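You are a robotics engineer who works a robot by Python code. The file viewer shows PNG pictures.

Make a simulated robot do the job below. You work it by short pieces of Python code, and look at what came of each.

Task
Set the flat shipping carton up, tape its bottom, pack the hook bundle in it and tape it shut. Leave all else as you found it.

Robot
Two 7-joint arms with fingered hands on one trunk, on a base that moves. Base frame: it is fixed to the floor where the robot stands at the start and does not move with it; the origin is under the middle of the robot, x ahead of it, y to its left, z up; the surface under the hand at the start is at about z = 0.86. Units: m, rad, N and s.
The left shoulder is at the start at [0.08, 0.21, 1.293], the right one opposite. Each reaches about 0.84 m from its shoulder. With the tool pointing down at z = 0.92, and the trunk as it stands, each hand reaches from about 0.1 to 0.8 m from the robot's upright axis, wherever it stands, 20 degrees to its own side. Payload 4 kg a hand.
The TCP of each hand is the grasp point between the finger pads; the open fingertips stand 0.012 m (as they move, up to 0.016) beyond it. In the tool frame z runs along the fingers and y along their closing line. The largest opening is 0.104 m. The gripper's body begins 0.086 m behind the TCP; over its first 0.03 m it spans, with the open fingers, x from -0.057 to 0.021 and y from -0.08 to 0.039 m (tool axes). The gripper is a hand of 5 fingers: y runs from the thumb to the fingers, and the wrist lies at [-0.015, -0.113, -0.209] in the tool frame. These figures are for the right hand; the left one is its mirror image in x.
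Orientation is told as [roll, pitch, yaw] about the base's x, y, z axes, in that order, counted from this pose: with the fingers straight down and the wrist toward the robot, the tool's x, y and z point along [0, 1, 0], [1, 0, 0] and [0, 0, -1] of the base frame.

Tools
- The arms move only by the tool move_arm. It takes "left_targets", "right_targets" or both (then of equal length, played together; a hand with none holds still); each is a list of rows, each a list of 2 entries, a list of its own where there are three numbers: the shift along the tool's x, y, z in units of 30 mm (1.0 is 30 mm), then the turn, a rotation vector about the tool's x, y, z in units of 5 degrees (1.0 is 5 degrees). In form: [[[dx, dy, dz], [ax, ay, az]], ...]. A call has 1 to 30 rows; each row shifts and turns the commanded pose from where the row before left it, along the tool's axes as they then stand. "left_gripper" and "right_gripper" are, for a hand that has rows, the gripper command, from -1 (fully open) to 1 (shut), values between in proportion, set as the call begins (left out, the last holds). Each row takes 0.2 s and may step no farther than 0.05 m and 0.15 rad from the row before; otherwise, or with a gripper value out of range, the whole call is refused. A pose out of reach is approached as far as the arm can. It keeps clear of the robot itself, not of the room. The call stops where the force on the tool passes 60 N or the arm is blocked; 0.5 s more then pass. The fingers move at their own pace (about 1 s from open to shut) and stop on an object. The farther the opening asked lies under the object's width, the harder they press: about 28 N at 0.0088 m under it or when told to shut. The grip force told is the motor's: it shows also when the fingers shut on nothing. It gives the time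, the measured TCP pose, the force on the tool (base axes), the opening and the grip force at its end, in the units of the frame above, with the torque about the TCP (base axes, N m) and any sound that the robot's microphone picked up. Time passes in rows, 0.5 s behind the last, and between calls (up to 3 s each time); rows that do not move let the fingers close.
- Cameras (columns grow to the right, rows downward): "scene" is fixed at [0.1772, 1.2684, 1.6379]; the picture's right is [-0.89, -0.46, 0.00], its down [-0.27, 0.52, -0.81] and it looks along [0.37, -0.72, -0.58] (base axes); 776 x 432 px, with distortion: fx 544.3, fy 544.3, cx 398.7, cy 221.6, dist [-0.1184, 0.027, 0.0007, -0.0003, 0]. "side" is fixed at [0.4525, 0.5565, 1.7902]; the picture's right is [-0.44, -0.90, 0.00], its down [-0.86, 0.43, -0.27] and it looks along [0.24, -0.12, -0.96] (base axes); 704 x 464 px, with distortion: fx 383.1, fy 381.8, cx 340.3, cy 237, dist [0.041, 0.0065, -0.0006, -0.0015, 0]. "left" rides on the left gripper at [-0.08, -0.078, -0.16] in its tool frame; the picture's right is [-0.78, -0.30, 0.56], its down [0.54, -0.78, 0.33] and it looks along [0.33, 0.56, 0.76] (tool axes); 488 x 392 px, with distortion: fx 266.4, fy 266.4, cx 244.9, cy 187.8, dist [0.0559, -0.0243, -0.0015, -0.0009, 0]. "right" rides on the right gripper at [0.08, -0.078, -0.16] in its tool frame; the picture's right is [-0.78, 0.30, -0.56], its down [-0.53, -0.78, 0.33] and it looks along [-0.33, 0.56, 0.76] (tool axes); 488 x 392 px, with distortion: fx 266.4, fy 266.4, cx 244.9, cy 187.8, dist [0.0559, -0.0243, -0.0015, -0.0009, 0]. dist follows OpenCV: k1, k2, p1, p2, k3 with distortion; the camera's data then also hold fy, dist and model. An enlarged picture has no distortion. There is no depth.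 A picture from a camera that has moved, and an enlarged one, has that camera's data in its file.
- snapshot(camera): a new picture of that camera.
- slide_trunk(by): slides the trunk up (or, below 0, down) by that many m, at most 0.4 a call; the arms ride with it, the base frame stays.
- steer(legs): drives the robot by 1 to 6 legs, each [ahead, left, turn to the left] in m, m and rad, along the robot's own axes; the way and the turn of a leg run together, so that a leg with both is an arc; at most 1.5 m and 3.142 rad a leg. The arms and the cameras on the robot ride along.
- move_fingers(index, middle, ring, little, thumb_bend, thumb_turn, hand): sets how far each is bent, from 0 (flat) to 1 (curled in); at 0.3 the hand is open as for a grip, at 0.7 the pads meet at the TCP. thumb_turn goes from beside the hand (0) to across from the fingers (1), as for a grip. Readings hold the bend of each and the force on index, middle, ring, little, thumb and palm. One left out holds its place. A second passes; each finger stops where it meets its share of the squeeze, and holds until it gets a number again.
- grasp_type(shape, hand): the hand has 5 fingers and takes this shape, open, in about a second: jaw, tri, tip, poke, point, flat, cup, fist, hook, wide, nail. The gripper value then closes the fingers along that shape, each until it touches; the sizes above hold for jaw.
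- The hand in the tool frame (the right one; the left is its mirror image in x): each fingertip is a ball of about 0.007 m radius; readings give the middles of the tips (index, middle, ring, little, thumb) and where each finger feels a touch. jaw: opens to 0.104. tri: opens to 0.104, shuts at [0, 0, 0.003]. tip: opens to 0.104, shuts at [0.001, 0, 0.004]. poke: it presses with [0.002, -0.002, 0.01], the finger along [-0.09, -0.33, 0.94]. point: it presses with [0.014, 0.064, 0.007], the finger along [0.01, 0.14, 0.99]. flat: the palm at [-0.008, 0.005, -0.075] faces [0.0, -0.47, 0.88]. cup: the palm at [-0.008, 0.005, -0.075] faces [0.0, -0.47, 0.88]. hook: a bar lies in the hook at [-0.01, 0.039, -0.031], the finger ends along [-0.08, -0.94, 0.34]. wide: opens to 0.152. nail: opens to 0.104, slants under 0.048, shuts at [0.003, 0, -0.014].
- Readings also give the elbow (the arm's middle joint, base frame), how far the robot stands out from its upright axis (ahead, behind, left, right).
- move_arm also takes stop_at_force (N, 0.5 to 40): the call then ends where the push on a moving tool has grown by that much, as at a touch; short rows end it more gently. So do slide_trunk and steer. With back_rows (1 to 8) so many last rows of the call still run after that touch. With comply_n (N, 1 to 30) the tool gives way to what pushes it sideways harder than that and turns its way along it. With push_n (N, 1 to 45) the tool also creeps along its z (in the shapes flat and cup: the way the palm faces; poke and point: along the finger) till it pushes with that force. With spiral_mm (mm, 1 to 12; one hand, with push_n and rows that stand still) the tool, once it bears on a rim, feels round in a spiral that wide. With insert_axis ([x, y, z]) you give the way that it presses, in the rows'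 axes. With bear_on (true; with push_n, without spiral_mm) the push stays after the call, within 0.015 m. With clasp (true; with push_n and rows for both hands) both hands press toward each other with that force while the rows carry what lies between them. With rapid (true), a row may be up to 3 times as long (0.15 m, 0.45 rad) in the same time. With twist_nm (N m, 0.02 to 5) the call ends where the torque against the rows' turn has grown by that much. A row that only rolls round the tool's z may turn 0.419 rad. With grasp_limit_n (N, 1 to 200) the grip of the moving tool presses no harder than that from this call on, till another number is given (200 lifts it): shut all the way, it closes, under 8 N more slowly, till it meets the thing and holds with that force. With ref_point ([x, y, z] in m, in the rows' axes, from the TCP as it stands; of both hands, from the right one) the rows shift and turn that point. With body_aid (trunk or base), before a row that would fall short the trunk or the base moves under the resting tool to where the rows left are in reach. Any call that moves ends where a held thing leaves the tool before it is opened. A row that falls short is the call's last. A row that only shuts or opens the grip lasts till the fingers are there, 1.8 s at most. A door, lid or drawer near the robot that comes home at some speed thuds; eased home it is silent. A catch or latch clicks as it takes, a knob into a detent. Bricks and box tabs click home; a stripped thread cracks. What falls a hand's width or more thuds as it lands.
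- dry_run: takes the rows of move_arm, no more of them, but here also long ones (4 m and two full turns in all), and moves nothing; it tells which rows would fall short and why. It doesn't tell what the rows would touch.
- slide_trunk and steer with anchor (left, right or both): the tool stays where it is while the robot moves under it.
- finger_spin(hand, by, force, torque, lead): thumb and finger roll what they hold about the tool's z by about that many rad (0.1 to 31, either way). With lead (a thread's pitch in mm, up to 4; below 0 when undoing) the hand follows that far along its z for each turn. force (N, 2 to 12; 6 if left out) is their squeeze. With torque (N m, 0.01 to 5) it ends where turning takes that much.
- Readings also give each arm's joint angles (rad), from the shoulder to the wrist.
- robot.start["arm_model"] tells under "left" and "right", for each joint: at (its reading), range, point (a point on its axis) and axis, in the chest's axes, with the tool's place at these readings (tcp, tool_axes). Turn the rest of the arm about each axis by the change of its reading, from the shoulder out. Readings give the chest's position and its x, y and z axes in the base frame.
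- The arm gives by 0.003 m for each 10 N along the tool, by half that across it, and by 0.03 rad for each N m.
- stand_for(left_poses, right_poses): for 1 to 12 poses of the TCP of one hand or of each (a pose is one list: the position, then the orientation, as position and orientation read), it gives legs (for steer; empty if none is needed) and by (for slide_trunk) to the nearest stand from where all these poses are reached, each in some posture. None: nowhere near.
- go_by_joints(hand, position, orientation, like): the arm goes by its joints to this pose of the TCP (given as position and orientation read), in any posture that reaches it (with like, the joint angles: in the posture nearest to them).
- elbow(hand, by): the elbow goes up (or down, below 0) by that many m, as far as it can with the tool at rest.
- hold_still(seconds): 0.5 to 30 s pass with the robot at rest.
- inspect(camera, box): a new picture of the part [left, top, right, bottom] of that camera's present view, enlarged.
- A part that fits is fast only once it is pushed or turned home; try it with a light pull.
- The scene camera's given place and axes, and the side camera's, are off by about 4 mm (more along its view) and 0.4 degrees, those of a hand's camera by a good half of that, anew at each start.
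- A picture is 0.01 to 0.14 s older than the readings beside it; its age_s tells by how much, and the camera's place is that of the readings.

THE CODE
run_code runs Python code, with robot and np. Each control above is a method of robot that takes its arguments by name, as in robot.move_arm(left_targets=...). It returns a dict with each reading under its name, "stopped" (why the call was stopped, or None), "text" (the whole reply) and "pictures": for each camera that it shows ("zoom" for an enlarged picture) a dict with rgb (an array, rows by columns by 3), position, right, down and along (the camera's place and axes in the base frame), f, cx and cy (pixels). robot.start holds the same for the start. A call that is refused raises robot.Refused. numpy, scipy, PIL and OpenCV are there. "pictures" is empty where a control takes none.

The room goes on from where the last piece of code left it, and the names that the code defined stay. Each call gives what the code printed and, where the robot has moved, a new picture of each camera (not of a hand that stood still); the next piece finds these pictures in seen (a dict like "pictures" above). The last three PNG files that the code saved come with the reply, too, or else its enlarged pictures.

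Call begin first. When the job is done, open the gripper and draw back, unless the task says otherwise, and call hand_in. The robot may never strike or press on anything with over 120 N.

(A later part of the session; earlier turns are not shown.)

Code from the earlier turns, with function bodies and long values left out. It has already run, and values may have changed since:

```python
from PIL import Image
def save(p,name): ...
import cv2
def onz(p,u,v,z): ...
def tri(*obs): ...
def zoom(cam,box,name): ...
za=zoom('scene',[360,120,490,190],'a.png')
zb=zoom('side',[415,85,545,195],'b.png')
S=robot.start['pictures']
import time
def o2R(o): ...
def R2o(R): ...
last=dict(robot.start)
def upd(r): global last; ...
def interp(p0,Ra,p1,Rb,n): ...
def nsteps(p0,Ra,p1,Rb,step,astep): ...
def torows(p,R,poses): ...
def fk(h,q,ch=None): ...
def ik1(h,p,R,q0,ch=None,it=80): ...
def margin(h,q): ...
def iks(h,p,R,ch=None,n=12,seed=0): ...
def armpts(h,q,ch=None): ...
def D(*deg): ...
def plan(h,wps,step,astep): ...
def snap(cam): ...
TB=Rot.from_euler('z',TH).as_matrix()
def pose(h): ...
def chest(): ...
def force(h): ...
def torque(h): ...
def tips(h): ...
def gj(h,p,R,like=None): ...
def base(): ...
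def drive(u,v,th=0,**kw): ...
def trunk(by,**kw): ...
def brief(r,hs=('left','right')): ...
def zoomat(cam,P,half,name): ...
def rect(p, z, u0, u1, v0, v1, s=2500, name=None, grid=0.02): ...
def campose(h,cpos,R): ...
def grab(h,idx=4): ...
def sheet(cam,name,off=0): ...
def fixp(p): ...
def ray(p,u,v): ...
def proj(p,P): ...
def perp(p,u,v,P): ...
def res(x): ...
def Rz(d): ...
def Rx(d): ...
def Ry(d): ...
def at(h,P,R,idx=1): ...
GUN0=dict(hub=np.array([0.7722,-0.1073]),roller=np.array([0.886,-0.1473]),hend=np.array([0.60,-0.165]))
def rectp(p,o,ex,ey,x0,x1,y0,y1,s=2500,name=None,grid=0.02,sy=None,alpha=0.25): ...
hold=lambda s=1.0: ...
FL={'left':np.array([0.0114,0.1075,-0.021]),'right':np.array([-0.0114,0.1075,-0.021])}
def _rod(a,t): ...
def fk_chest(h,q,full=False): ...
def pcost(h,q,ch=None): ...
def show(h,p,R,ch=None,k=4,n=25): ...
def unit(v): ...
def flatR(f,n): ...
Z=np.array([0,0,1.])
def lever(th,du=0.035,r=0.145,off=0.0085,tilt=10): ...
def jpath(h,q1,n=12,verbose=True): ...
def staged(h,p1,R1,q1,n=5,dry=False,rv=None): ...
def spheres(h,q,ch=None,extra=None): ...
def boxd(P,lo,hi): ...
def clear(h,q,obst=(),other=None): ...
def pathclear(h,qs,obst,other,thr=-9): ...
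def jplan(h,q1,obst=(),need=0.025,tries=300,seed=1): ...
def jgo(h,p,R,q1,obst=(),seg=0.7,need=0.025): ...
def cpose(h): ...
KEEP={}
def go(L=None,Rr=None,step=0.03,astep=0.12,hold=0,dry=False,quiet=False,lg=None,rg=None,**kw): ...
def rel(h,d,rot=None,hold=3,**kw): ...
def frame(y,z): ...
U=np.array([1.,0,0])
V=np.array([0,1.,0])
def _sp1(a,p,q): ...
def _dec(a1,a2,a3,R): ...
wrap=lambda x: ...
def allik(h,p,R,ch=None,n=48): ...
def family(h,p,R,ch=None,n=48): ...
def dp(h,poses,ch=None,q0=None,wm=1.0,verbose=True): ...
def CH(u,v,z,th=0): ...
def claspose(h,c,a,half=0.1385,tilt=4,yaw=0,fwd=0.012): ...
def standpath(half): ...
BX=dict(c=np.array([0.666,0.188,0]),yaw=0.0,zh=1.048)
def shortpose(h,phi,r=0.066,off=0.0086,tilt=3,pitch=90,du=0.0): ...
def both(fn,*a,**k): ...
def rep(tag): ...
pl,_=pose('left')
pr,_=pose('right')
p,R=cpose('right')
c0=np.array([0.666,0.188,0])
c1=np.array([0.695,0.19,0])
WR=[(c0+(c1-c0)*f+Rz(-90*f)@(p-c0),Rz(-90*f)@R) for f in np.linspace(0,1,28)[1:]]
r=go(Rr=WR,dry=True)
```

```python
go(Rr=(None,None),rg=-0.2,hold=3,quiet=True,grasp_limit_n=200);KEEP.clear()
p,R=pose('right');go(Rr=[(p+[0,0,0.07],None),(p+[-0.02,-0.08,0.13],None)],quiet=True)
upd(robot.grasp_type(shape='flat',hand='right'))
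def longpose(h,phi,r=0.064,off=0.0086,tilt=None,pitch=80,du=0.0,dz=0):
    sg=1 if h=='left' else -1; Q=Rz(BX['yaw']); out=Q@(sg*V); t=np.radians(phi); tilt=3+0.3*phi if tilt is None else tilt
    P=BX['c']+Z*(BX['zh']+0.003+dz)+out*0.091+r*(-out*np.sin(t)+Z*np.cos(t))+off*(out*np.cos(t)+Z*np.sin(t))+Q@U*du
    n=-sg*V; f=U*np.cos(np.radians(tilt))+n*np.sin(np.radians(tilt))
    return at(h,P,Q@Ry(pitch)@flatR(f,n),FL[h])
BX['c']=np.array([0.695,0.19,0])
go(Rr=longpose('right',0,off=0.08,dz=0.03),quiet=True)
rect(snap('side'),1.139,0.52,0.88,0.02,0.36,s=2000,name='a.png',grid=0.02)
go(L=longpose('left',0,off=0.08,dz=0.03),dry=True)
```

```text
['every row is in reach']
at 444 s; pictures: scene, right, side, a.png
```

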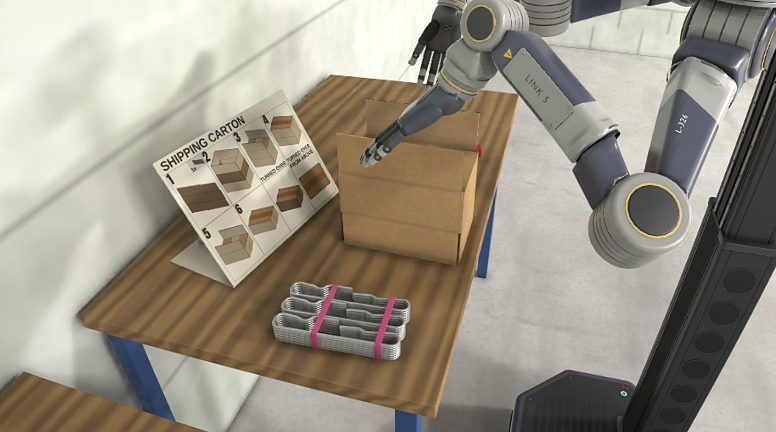

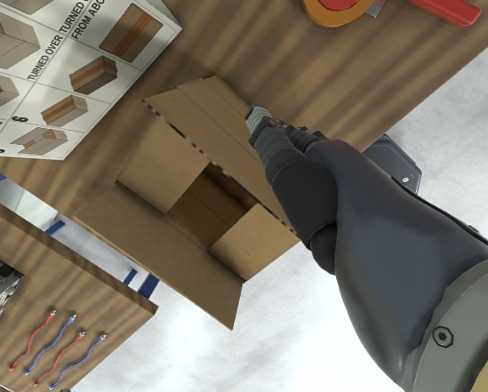

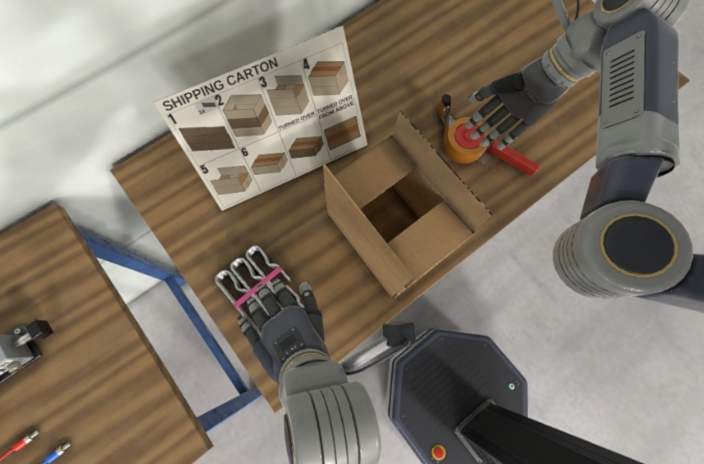

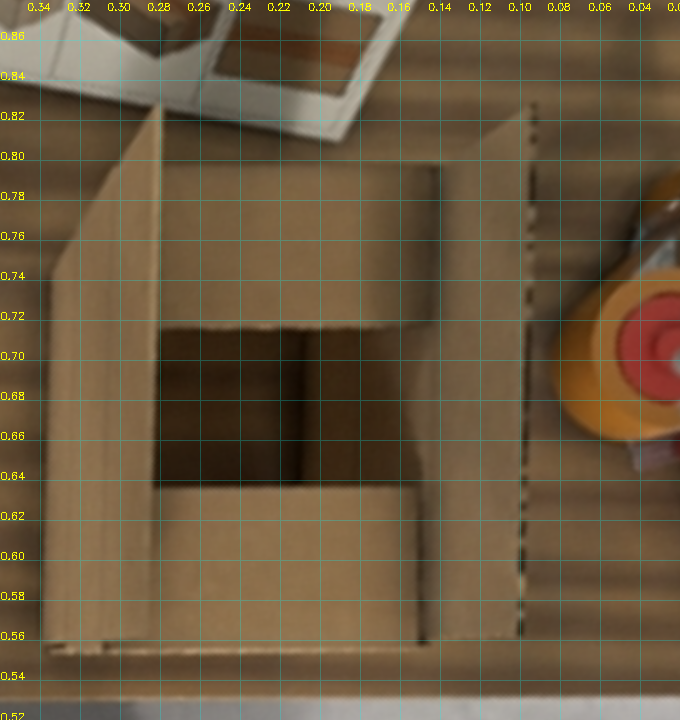

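```python
BX.update(c=np.array([0.695,0.191,0]),yaw=-1.3)
go(L=longpose('left',0,off=0.08,dz=0.03),quiet=True)
go(**both(longpose,0,off=0.022),step=0.015,hold=1,quiet=True)
KEEP.update(left=True,right=True)
for phi in(0,10,20,35,50,65,78,86,90,94):
    r=go(**both(longpose,phi),step=0.005,hold=3,quiet=True);rep(phi)
    if r['stopped'] or max(np.linalg.norm(force('left')),np.linalg.norm(force('right')))>11: break
print(tips('left')[1],tips('right')[1])
z1=zoomat('scene',[0.695,0.19,1.0],100,'b.png')
```

```text
0 L [-0.5  0.4 -0.7] [0.3, 0.6, 0.3, 0.0, 0.1, 0.0] R [-0.3 -1.   0.1] [0.2, 0.4, 0.3, 0.0, 0.0, 0.0]
10 L [-0.   3.5 -0.6] [0.0, 3.3, 0.4, 0.0, 0.1, 0.1] R [-0.  -3.8 -0.7] [0.7, 2.5, 0.5, 0.0, 0.0, 0.0]
20 L [-0.3  6.4 -0.5] [0.0, 5.4, 0.5, 0.1, 0.1, 0.0] R [ 1.2 -6.1 -0.8] [0.5, 5.0, 0.2, 0.1, 0.0, 0.0]
35 L [ 0.1  7.6 -0.3] [0.1, 6.7, 0.0, 0.0, 0.1, 0.0] R [ 0.1 -7.9  1.4] [0.0, 7.0, 0.0, 0.0, 0.0, 0.0]
50 L [-0.4  6.6  3.7] [0.1, 6.1, 0.0, 0.0, 0.1, 0.0] R [-0.2 -6.6  2.8] [0.0, 6.9, 0.0, 0.0, 0.1, 0.0]
65 L [0.3 4.2 4.2] [0.0, 5.5, 0.0, 0.1, 0.0, 0.0] R [ 0.1 -5.2  3.9] [0.1, 6.1, 0.0, 0.1, 0.0, 0.1]
78 L [-0.8  1.   3.9] [0.1, 4.7, 0.0, 0.0, 0.1, 0.0] R [-0.6 -2.3  2.2] [0.0, 4.0, 0.0, 0.0, 0.1, 0.0]
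86 L [0.4 0.1 4.7] [0.1, 3.7, 0.0, 0.0, 0.1, 0.1] R [0.6 0.7 4.1] [0.0, 3.9, 0.0, 0.0, 0.0, 0.1]
90 L [-1.2  0.6  4.8] [0.1, 4.1, 0.0, 0.1, 0.0, 0.0] R [-0.4 -2.1  5.7] [0.1, 5.9, 0.0, 0.1, 0.0, 0.1]
94 L [-0.9  1.4  6.9] [0.1, 7.2, 0.0, 0.0, 0.1, 0.0] R [-0.7 -2.4 11.1] [0.0, 10.9, 0.0, 0.0, 0.0, 0.1]
[0.6972 0.2156 1.0614] [0.6955 0.1686 1.0618]
at 465 s; pictures: scene, right, left, side, b.png
```

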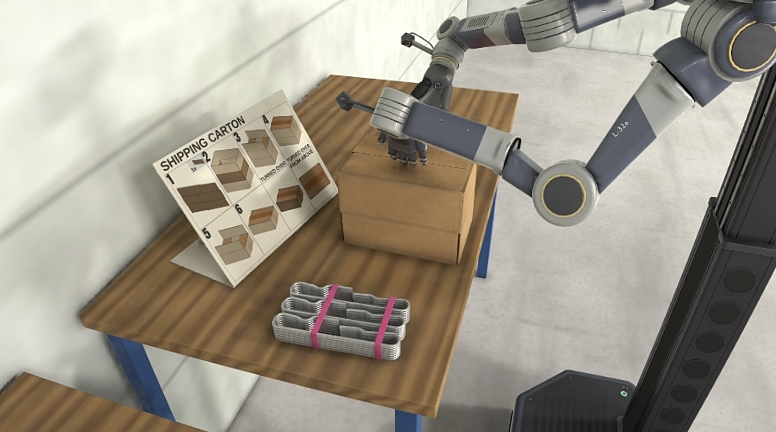

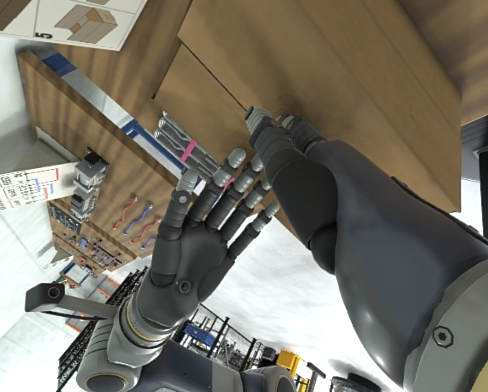

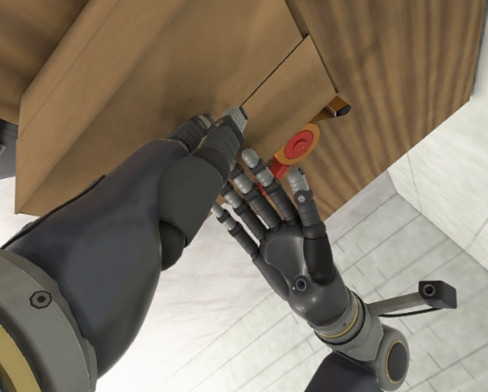

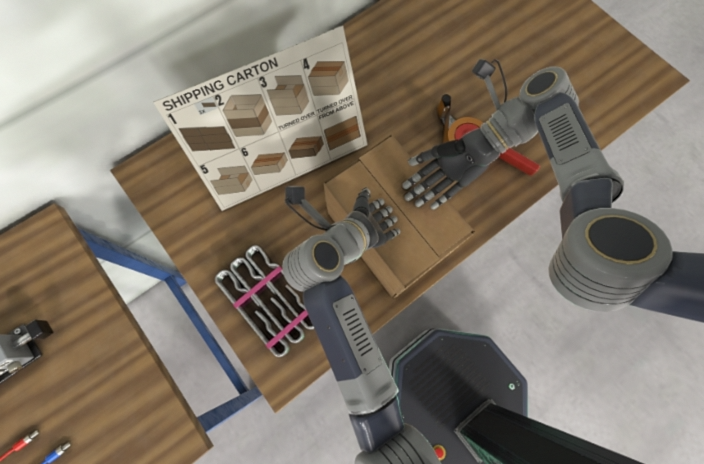

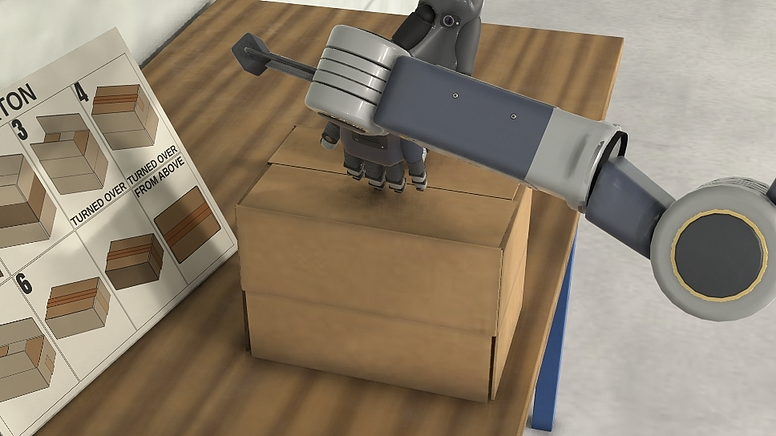

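```python
go(L=longpose('left',94),Rr=longpose('right',92),step=0.005,hold=1,quiet=True)
z2=zoomat('side',[0.695,0.19,1.054],85,'c.png')
rect(z2,1.054,0.52,0.88,0.02,0.36,s=2000,name='a.png',grid=0.02)
hold(30);hold(30);rep(60)
for phi in(85,75,65,55,45):
    r=go(**both(longpose,phi),step=0.006,hold=2,quiet=True);rep(phi)
    if max(last['left_finger forces']+last['right_finger forces'])<0.25: break
KEEP.clear()
pl,_=pose('left');pr,_=pose('right')
go(L=[(pl+[0,0.04,0.05],None),([0.55,0.50,1.22],D(0,10,0))],Rr=[(pr+[0,-0.04,0.05],None),([0.62,-0.12,1.20],D(0,10,0))])
```

```text
60 L [-1.1  0.8  6.7] [0.0, 6.3, 0.0, 0.1, 0.0, 0.0] R [0.1 0.7 8.2] [0.0, 8.6, 0.1, 0.0, 0.1, 0.1]
85 L [-0.1 -0.6  2.4] [0.0, 2.5, 0.1, 0.0, 0.0, 0.0] R [-0.1 -0.8  1.2] [0.0, 2.3, 0.1, 0.0, 0.1, 0.0]
75 L [-0.4 -0.3  2. ] [0.0, 1.5, 0.0, 0.0, 0.1, 0.0] R [ 0.3 -0.3  1.4] [0.0, 1.9, 0.0, 0.0, 0.0, 0.0]
65 L [-0.5  0.3  0.7] [0.0, 0.1, 0.0, 0.1, 0.0, 0.1] R [ 0.8  0.  -0.1] [0.0, 0.1, 0.0, 0.1, 0.0, 0.0]
L p [0.5508 0.5    1.2189] o [ 0.3 10.   0. ] F [0.7 0.5 0. ] T [0. 0. 0.] w 0.0962 g 0.1 ff [0.1, 0.0, 0.0, 0.1, 0.1, 0.0]
R p [ 0.6198 -0.1199  1.2008] o [-0.5 10.3 -0.1] F [0.1 0.6 0.6] T [0.03 0.05 0.01] w 0.0961 g 0.0 ff [0.0, 0.0, 0.1, 0.0, 0.0, 0.1]
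stops so far 1
at 534 s; pictures: scene, right, left, side, c.png, a.png
```

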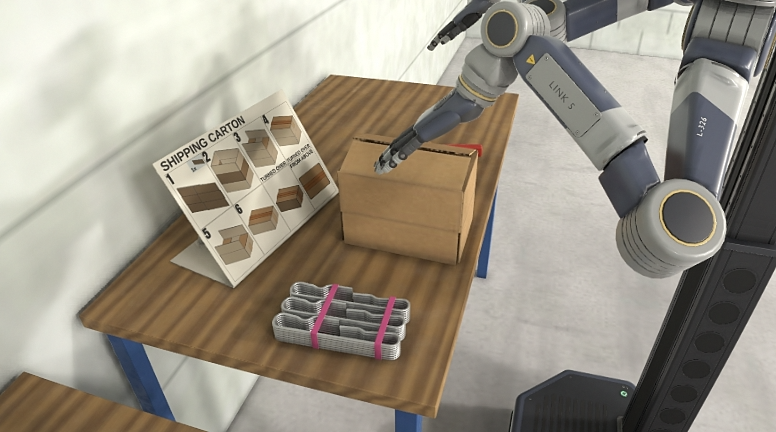

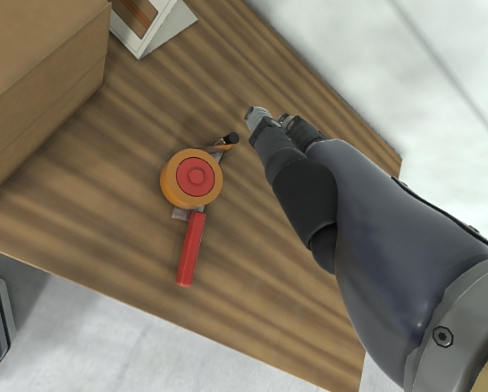

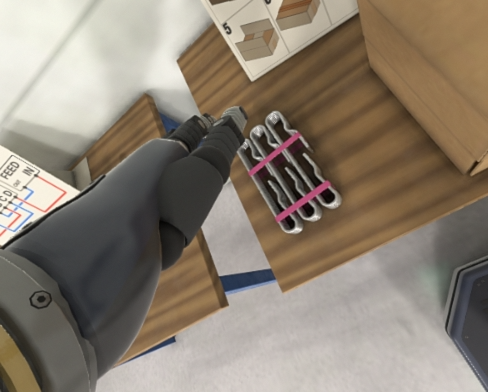

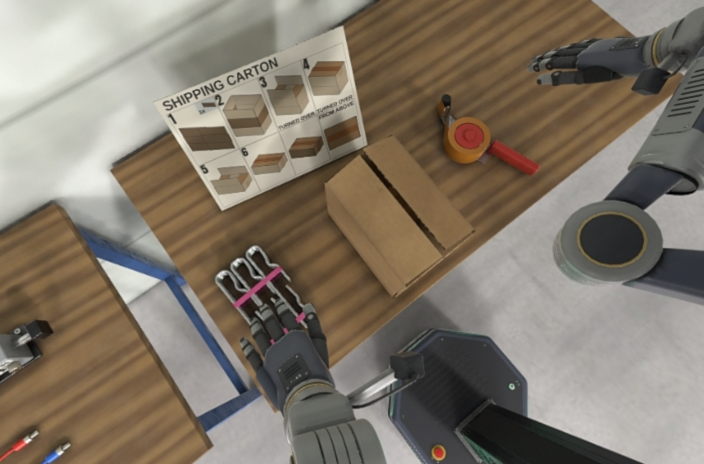

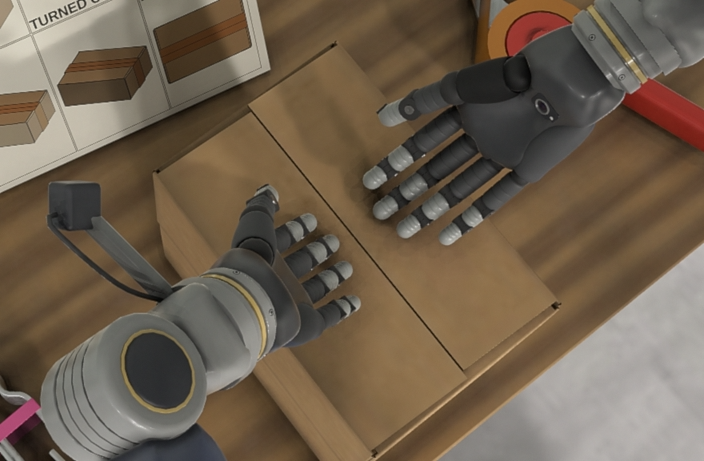

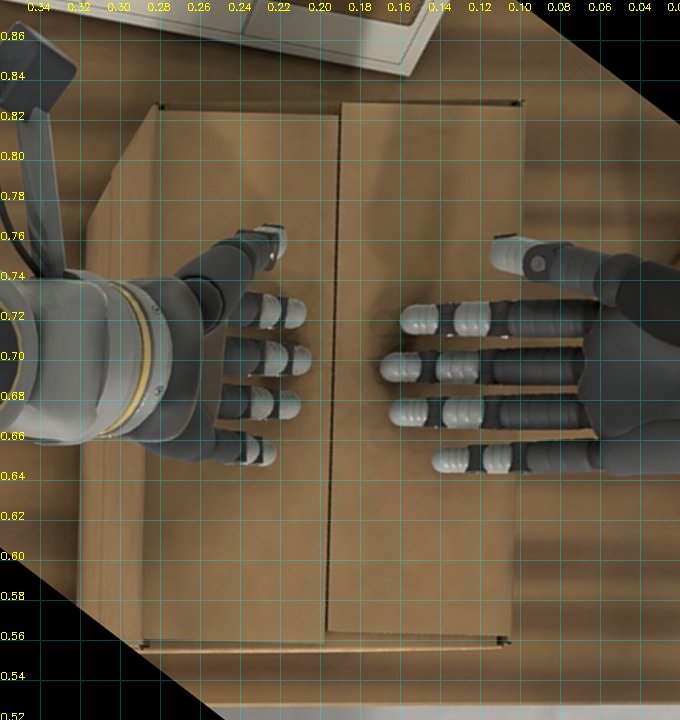

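```python
upd(robot.grasp_type(shape='hook',hand='right'))
z1=zoomat('scene',[0.72,-0.16,0.89],40,'a.png');z2=zoomat('side',[0.72,-0.16,0.89],50,'b.png')
z3=zoomat('right',[0.70,-0.16,0.89],85,'c.png')
hold(0.5);print(last['right_fingertips'],last['right_bend'])
```

```text
[[0.0081, 0.0344, -0.0159], [-0.0097, 0.0373, -0.0102], [-0.028, 0.0315, -0.0148], [-0.0469, 0.0223, -0.0301], [0.0489, 0.0494, -0.0414]] [0.59, 0.52, 0.57, 0.67, 0.76, 0.13]
at 536 s; pictures: scene, right, side, a.png, b.png, c.png
```

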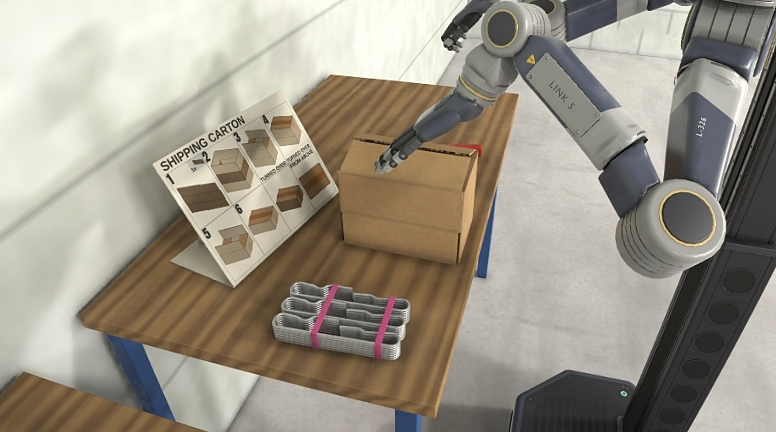

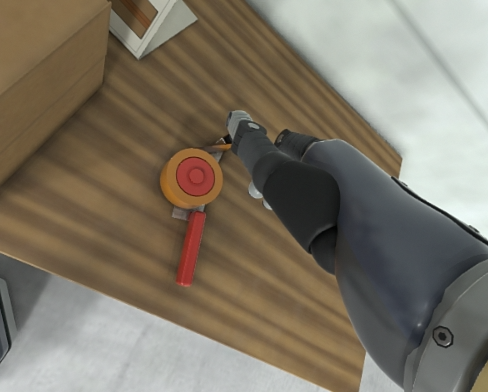

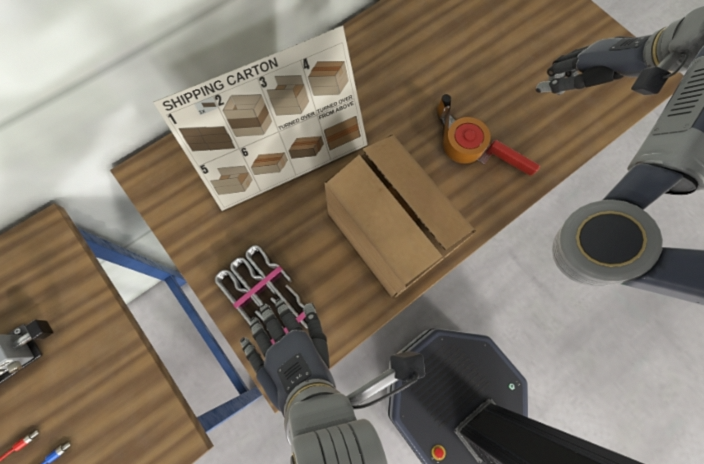

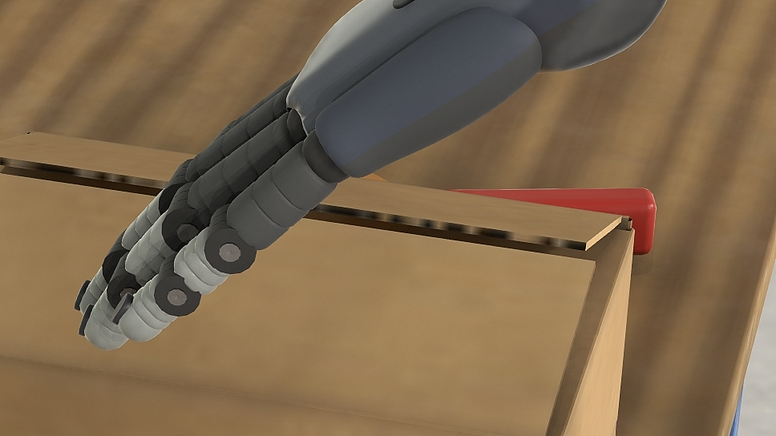

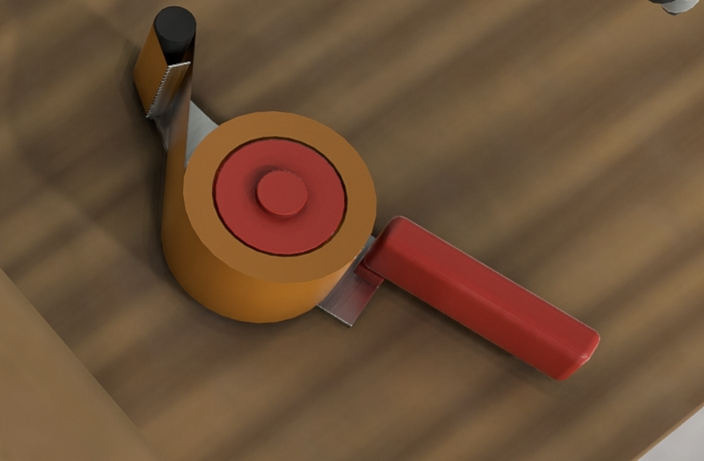

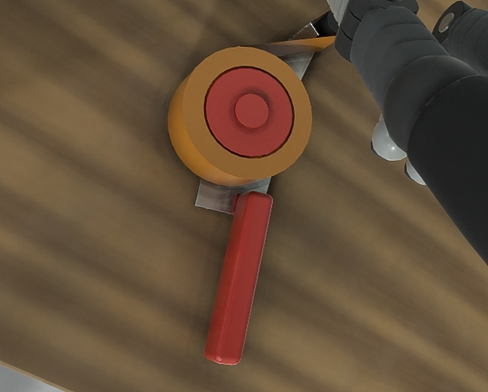

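```python
def circ(cx,cy,r,z,n=40): t=np.linspace(0,2*np.pi,n+1); return np.stack([cx+r*np.cos(t),cy+r*np.sin(t),np.full(n+1,z)],1)
def boxl(lo,hi):
    x,y,z=zip(lo,hi); sq=lambda k:np.array([[x[0],y[0],k],[x[1],y[0],k],[x[1],y[1],k],[x[0],y[1],k],[x[0],y[0],k]])
    return [sq(z[0]),sq(z[1])]+[np.array([[a,b,z[0]],[a,b,z[1]]]) for a in x for b in y]
GP=dict(roller=np.array([0,0,-0.0265]),hub=np.array([0.1062,0.0575,-0.029]),blade=np.array([0.012,0.025,-0.025]),plate=np.array([0.1745,0.0675,0.026]),hend=np.array([0.286,0.028,-0.026]))
def gunlines():
    return [circ(0,0,0.012,-0.0265),circ(0,0,0.012,0.025),circ(0.1062,0.0575,0.053,-0.024),circ(0.1062,0.0575,0.053,0.024),circ(0.1062,0.0575,0.014,-0.029),
      np.array([[0.012,0.025,0.025],[0.012,0.025,-0.025],[0.021,0.0155,-0.025]]),np.array([[0.1,0.0675,0.026],[0.1745,0.0675,0.026],[0.1745,0.016,0.026]])]+boxl((0.16,0.018,-0.026),(0.286,0.038,0.008))
def overlay(p,lines,T=None,name=None,col=(0,255,0),im=None):
    im=np.ascontiguousarray(np.asarray(p['rgb']).astype('uint8')).copy() if im is None else im
    o,d=ray(p,p['cx'],p['cy'])
    for l in lines:
        l=l if T is None else l@T[1].T+T[0]
        if ((l-o)@d).min()<0.02: continue
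        cv2.polylines(im,[np.round(np.clip(proj(p,l),-5000,5000)*16).astype('int32')],False,col,1,cv2.LINE_AA,4)
    if name: Image.fromarray(im).save(name)
    return im
def lying(roller,hub):
    a=np.arctan2(*(np.array(hub)-roller)[[1,0]])+np.arctan2(0.0575,0.1062)
    X=np.array([np.cos(a),np.sin(a),0]);return np.array([roller[0],roller[1],0.888]),np.stack([X,np.cross(-Z,X),-Z],1)
G0=lying(GUN0['roller'],GUN0['hub']);print(G0)
overlay(za,gunlines(),G0,'a.png');overlay(zb,gunlines(),G0,'b.png')
hub,e=tri((z2,282,192),(z3,251,110));print(hub,e);rol=onz(z2,175,26,0.9145);print(rol)
G1=lying(rol[:2],hub[:2]);print(G1)
overlay(z3,gunlines(),G1,'c.png')
```

```text
(array([ 0.886 , -0.1473,  0.888 ]), array([[-0.9875, -0.1576, -0.    ],
       [-0.1576,  0.9875, -0.    ],
       [ 0.    ,  0.    , -1.    ]]))
[ 0.7578 -0.1255  0.9165] [0.0003, 0.0003]
[ 0.8754 -0.1511  0.9145]
(array([ 0.8754, -0.1511,  0.888 ]), array([[-0.9604, -0.2785, -0.    ],
       [-0.2785,  0.9604, -0.    ],
       [ 0.    ,  0.    , -1.    ]]))
at 536 s; pictures: a.png, b.png, c.png
```

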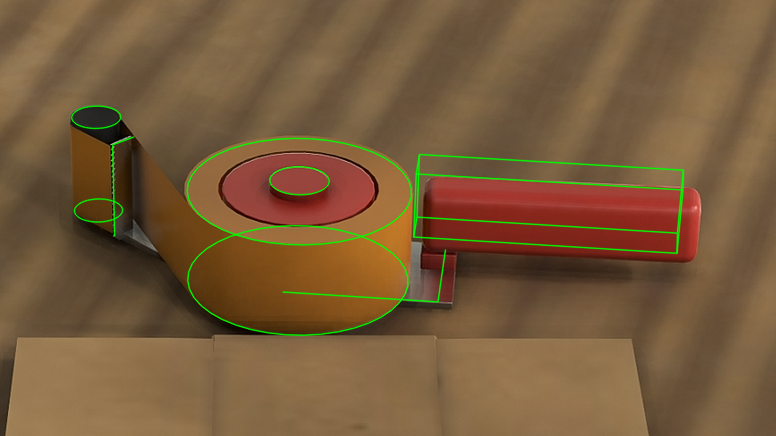

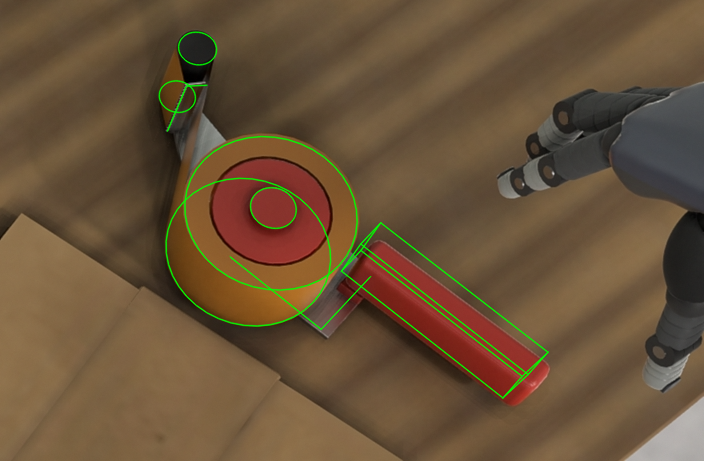

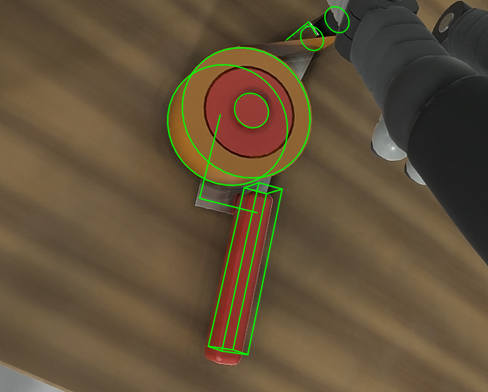

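```python
GP.update(plate=np.array([0.182,0.0675,0.026]),hend=np.array([0.295,0.029,0]))
def gunlines():
    return [circ(0,0,0.012,-0.0265),circ(0,0,0.012,0.025),circ(0.1062,0.0575,0.0535,-0.024),circ(0.1062,0.0575,0.0535,0.024),circ(0.1062,0.0575,0.014,-0.029),
      np.array([[0.012,0.025,0.025],[0.012,0.025,-0.025],[0.021,0.0155,-0.025]]),np.array([[0.15,0.0675,0.026],[0.182,0.0675,0.026],[0.182,0.016,0.026]])]+boxl((0.165,0.019,-0.016),(0.295,0.039,0.016))
overlay(z3,gunlines(),G1,'c.png')
go(L=([0.46,0.56,1.25],D(0,10,-10)),quiet=True)
upd(robot.grasp_type(shape='jaw',hand='right'))
drive(0.07,0.10,0);trunk(-0.10)
def onG(G,P): return G[0]+G[1]@np.array(P,float)
pg=onG(G1,[0.235,0.029,0.002])
go(Rr=(pg+[0,0,0.10],G1[1]),rg=-0.2,dry=True)
go(Rr=(pg+[0,0,0.10],G1[1]),rg=-0.2,hold=2);print(last['right_joint angles'])
```

```text
base [ 0.0676  0.0992 -0.004 ] None
chest [0.0724 0.1026 1.3446] None
['every row is in reach']
R p [ 0.6409 -0.1885  0.9855] o [  0.1  -0.4 106.1] F [-0.1 -0.1  0. ] T [0. 0. 0.] w 0.0633 g 0.1 ff [0.0, 0.0, 0.0, 0.0, 0.0, 0.0]
stops so far 1
[0.18, 1.243, 1.148, 0.323, -0.6, -1.838, -2.311]
at 545 s; pictures: scene, right, left, side, c.png
```

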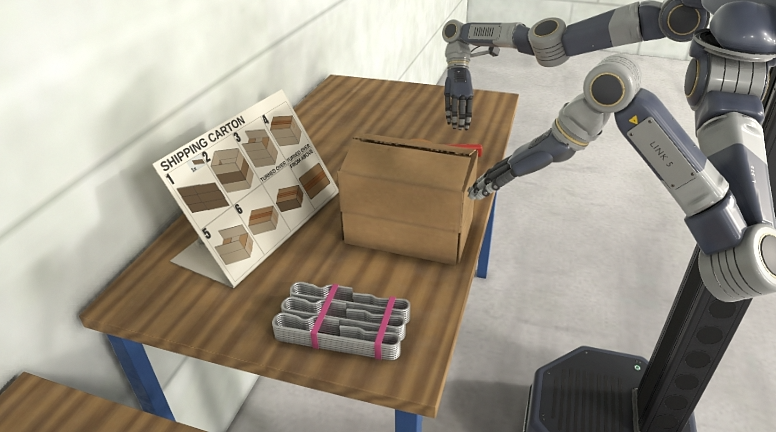

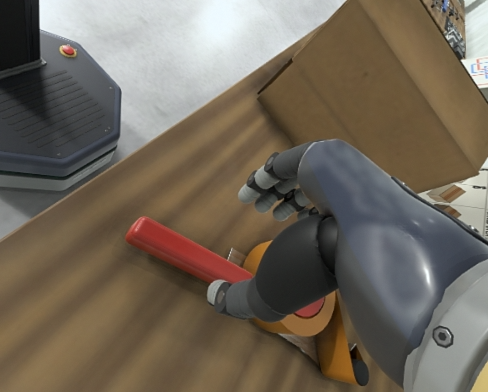

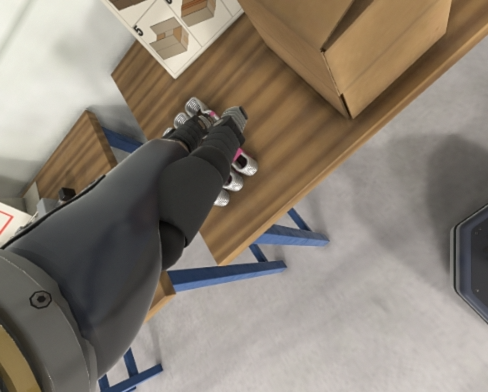

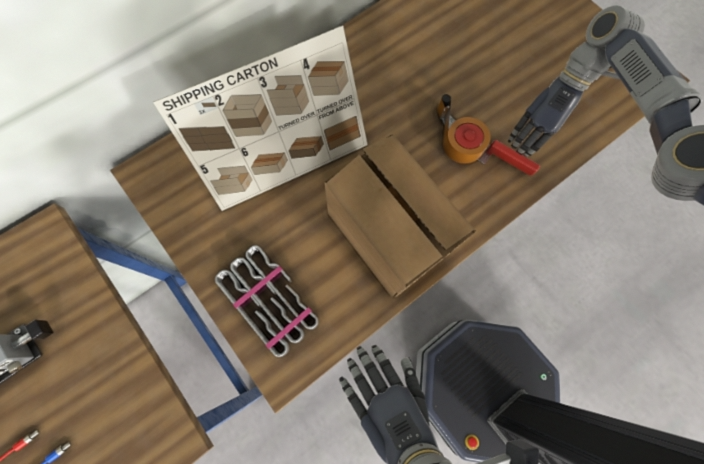

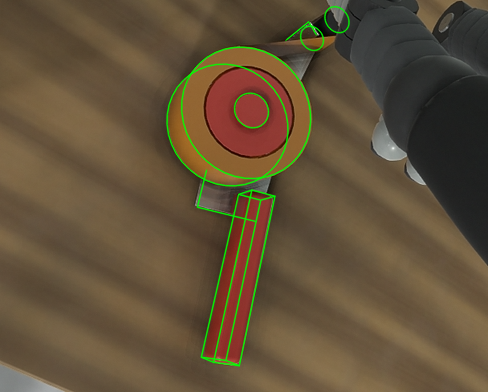

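```python
drive(0.13,0.06,0)
go(Rr=(pg+[0,0,0.06],G1[1]),quiet=True)
print(last['right_joint angles'])
go(Rr=(pg,G1[1]),step=0.005,stop_at_force=4)
go(Rr=(None,None),rg=1,hold=5,grasp_limit_n=20);print(last['right_fingertips'])
KEEP['right']=True
G2=(np.array([0.526+0.172,-0.19,0.888]),np.stack([-U,V,-Z],1))
p2=onG(G2,[0.235,0.029,0.002])
go(Rr=(p2+[0,0,0.0005],G2[1]),step=0.01,astep=0.03,hold=2)
go(Rr=(None,None),rg=-0.2,hold=4,quiet=True,grasp_limit_n=200);KEEP.clear()
rel('right',[0,0,0.10],hold=0)
z2=zoomat('side',[0.56,-0.16,0.89],50,'b.png');overlay(z2,gunlines(),G2,'b.png')
```

```text
base [0.1272 0.062  0.001 ] None
[-0.138, 1.005, 1.199, 0.869, -0.515, -1.974, -2.454]
R p [ 0.6399 -0.1873  0.8842] o [ -0.1   0.  106.1] F [0.4 0.5 0.6] T [-0.01  0.    0.01] w 0.0633 g 0.1 ff [0.1, 0.1, 0.0, 0.0, 0.0, 0.0]
stops so far 1
R p [ 0.6403 -0.1874  0.8842] o [ -0.1   0.1 106.3] F [-0.4  0.8  0.6] T [-0.01  0.    0.11] w 0.0122 g 20.2 ff [10.7, 5.0, 1.8, 2.8, 19.5, 0.0]
stops so far 1
[[0.0058, 0.0125, 0.0042], [-0.0123, 0.011, 0.0039], [-0.0267, 0.0122, -0.0003], [-0.0433, 0.011, -0.0129], [0.0008, -0.0191, 0.0024]]
R p [ 0.464  -0.1614  0.887 ] o [-0.2  0.2 90.1] F [-0.1  0.1 -0.2] T [-0.05  0.    0.  ] w 0.0116 g 19.9 ff [12.1, 5.2, 0.9, 2.0, 19.9, 0.0]
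stops so far 1
R p [ 0.4639 -0.161   0.9872] o [-0.2  0.2 90.1] F [-0.6  0.   0.1] T [-0.    0.03  0.  ] w 0.0606 g 0.1 ff [0.0, 0.0, 0.1, 0.0, 0.0, 0.0]
stops so far 1
at 563 s; pictures: scene, right, left, side, b.png
```

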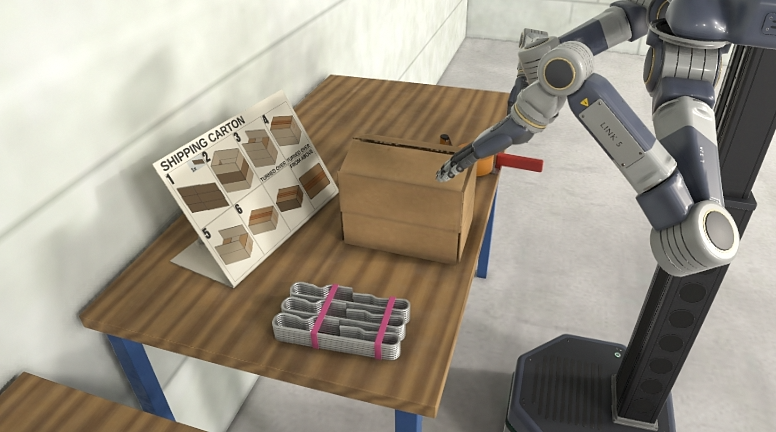

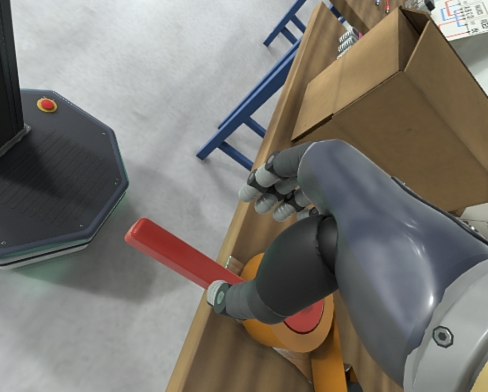

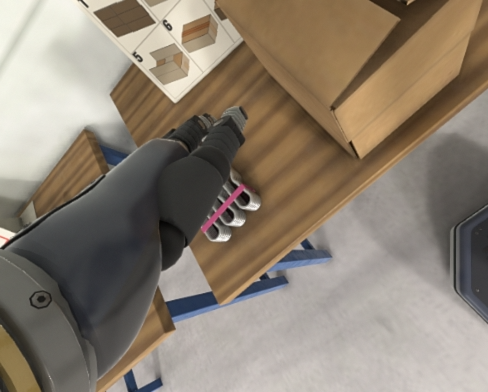

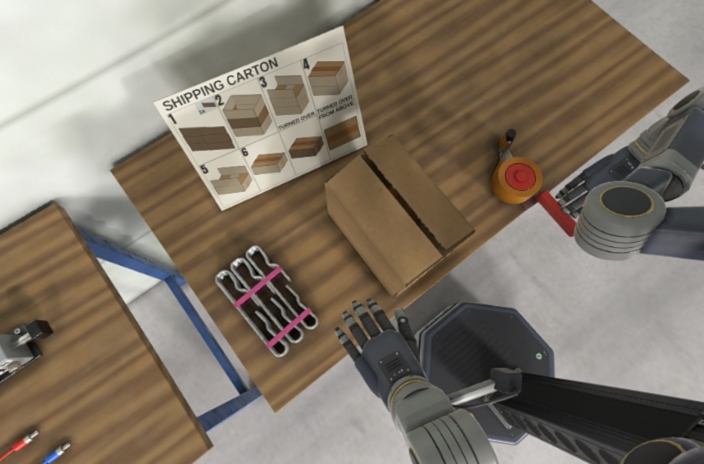

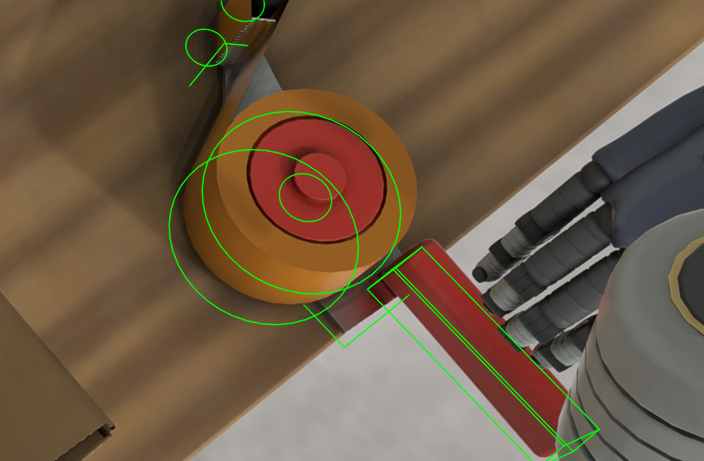

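```python
z2=zoomat('side',[0.58,-0.17,0.89],62,'b.png')
hub=onz(S['side'],520.3,176,0.917);rol=onz(S['side'],511,134,0.9145);G2=lying(rol[:2],hub[:2]);print(G2);overlay(z2,gunlines(),G2,'b.png')
RTG=flatR([0,0,1],[0,-1,0]); PTG=np.array([0.247,0.029,0])-RTG@np.array([0,0.0063,-0.063])   # tool in gun frame
def tool_of(G): return G[0]+G[1]@PTG,G[1]@RTG
def gunpose(s,z,al,side=0.0,B=None):
    B=B or BX; d=Rz(B['yaw'])@(-U); a=np.radians(al); X=d*np.cos(a)+Z*np.sin(a); Y=-d*np.sin(a)+Z*np.cos(a); Zg=np.cross(X,Y)
    return B['c']+d*s+Z*z+Zg*side,np.stack([X,Y,Zg],1)
HL=0.1385;ZS=1.054
KEYS=[(-HL-0.012,ZS-0.055,95),(-HL-0.01,ZS+0.008,95),(-0.05,ZS+0.012,80),(0.05,ZS+0.012,55),(HL,ZS+0.012,35),(HL+0.012,ZS-0.055,20),(HL+0.02,ZS-0.055,70)]
def quick(h,poses,ch):
    F=[np.array(allik(h,p,R,ch,24)) for p,R in poses]
    if any(len(f)==0 for f in F): return 99
    cs=lambda f:np.array([pcost(h,q)+3*max(0,0.8-q[3])**2 for q in f]);c=cs(F[0])
    for a,b in zip(F[:-1],F[1:]): c=(c[:,None]+0.5*((a[:,None]-b[None])**2).sum(2)).min(0)+cs(b)
    return c.min()
t0=time.time();out=[]
for yaw in(-1.3,-30):
  B=dict(BX,yaw=yaw);ps=[tool_of(gunpose(*k,B=B)) for k in KEYS]
  for u in(0.15,0.25,0.33):
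    for v in(-0.05,0.08,0.2):
      for th in(0,25):
        for z in(1.40,):
          out.append((round(quick('right',ps,CH(u,v,z,th)),1),yaw,u,v,th,z))
print(time.time()-t0)
for o in sorted(out)[:16]: print(o)
```

```text
(array([ 0.6957, -0.2114,  0.888 ]), array([[-0.9961,  0.0881, -0.    ],
       [ 0.0881,  0.9961, -0.    ],
       [ 0.    , -0.    , -1.    ]]))
6.1605048179626465
(np.float64(4.9), -30, 0.15, 0.08, 25, 1.4)
(np.float64(6.1), -30, 0.25, 0.2, 0, 1.4)
(np.float64(6.2), -1.3, 0.33, -0.05, 25, 1.4)
(np.float64(7.2), -30, 0.25, 0.08, 25, 1.4)
(np.float64(7.5), -30, 0.33, 0.2, 0, 1.4)
(np.float64(8.1), -30, 0.15, -0.05, 25, 1.4)
(np.float64(8.8), -30, 0.15, 0.2, 25, 1.4)
(np.float64(8.8), -1.3, 0.33, 0.08, 25, 1.4)
(np.float64(9.3), -30, 0.25, 0.08, 0, 1.4)
(np.float64(10.0), -30, 0.33, 0.08, 25, 1.4)
(np.float64(10.4), -30, 0.33, 0.08, 0, 1.4)
(np.float64(10.6), -30, 0.25, 0.2, 25, 1.4)
(np.float64(11.0), -1.3, 0.25, 0.08, 25, 1.4)
(np.float64(11.4), -30, 0.25, -0.05, 25, 1.4)
(np.float64(16.1), -30, 0.33, -0.05, 25, 1.4)
(np.float64(21.9), -1.3, 0.33, 0.2, 25, 1.4)
at 563 s; pictures: b.png
```

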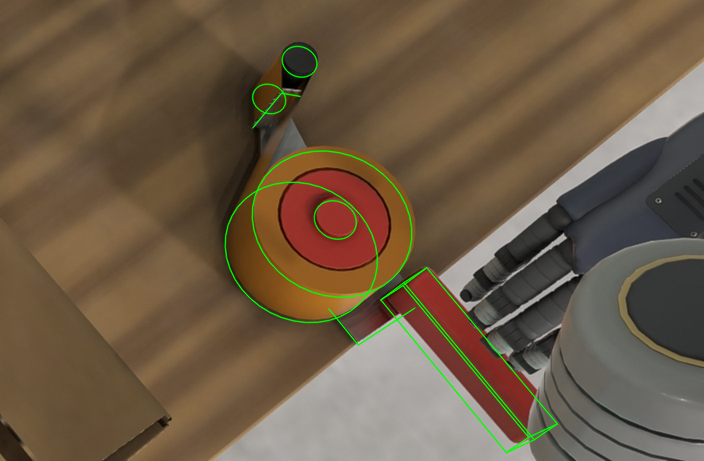

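```python
pg,Rg=tool_of(G2);Yg=G2[1][:,1]
print(pg,last['right_joint angles'])
for ch in(chest(),CH(0.05,0.06,1.30),CH(0.05,0.14,1.30),CH(0.10,0.06,1.25)):
    print(ch[0]);show('right',pg,Rg,ch,k=2)
```

```text
[ 0.447  -0.2191  0.864 ] [-0.576, 1.208, 1.892, 1.857, -0.998, -2.019, -2.941]
[0.1352 0.0626 1.3439]
[ 0.89  0.89 -2.11  1.6   0.63 -1.59 -0.38] cost 0.30 elbow [ 0.35 -0.34  1.16] wrist [ 0.47 -0.09  1.06]
[ 0.82  0.97 -2.16  1.6   0.72 -1.53 -0.31] cost 0.32 elbow [ 0.37 -0.35  1.18] wrist [ 0.47 -0.09  1.06]
[0.05 0.06 1.3 ]
[ 0.65  1.11 -1.96  1.44  0.92 -1.55 -0.46] cost 0.26 elbow [ 0.33 -0.33  1.17] wrist [ 0.47 -0.09  1.06]
[ 0.61  1.19 -2.05  1.44  1.01 -1.48 -0.41] cost 0.27 elbow [ 0.35 -0.33  1.2 ] wrist [ 0.47 -0.09  1.06]
[0.05 0.14 1.3 ]
[ 0.91  1.07 -1.93  1.46  0.78 -1.53 -0.69] cost 0.25 elbow [ 0.28 -0.29  1.16] wrist [ 0.47 -0.09  1.06]
[ 0.87  1.15 -2.01  1.46  0.88 -1.47 -0.63] cost 0.26 elbow [ 0.29 -0.29  1.18] wrist [ 0.47 -0.09  1.06]
[0.1  0.06 1.25]
[ 0.72  1.28 -2.06  1.74  1.05 -1.59 -0.28] cost 0.31 elbow [ 0.38 -0.35  1.17] wrist [ 0.47 -0.09  1.06]
[ 0.66  1.37 -2.13  1.74  1.13 -1.5  -0.23] cost 0.32 elbow [ 0.4  -0.35  1.2 ] wrist [ 0.47 -0.09  1.06]
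at 563 s; pictures: none, as the robot has not moved
```

```python
CART=[((0.55,0.09,0.85),(0.84,0.29,1.10)),((0.39,-0.24,0.85),(0.72,-0.08,0.92))]
drive(0.07,0.10,0)
upd(robot.grasp_type(shape='hook',hand='right'))
pp=pg+0.05*Yg+0.17*Z
sol=family('right',pp,Rg);q=[s for s in sol if s[5]<0][0];print(q.round(2))
ok=jgo('right',pp,Rg,q,CART)
if ok:
    go(Rr=(pg+0.065*Yg,Rg),step=0.02,stop_at_force=4)
    go(Rr=(pg+0.016*Yg,Rg),step=0.005,hold=1)
    z1=zoomat('scene',[0.47,-0.17,0.89],40,'a.png');z2=zoomat('side',[0.50,-0.17,0.89],55,'b.png')
```

```text
base [0.0739 0.0973 0.    ] None
[ 0.62  1.57 -2.    1.77  1.35 -1.56 -0.29]
Traceback (most recent call last):
  File "code76", line 7, in <module>
    ok=jgo('right',pp,Rg,q,CART)
  File "code43", line 48, in jgo
    r=upd(robot.go_by_joints(hand=h,position=list(map(float,TB@pp)),orientation=list(map(float,R2o(TB@RR_))),like=[float(x) for x in q]))
          ~~~~~~~~~~~~~~~~~~^^^^^^^^^^^^^^^^^^^^^^^^^^^^^^^^^^^^^^^^^^^^^^^^^^^^^^^^^^^^^^^^^^^^^^^^^^^^^^^^^^^^^^^^^^^^^^^^^^^^^^^^^^^^
Refused: it found no way there; nothing moved
at 569 s; pictures: scene, right, left, side
```

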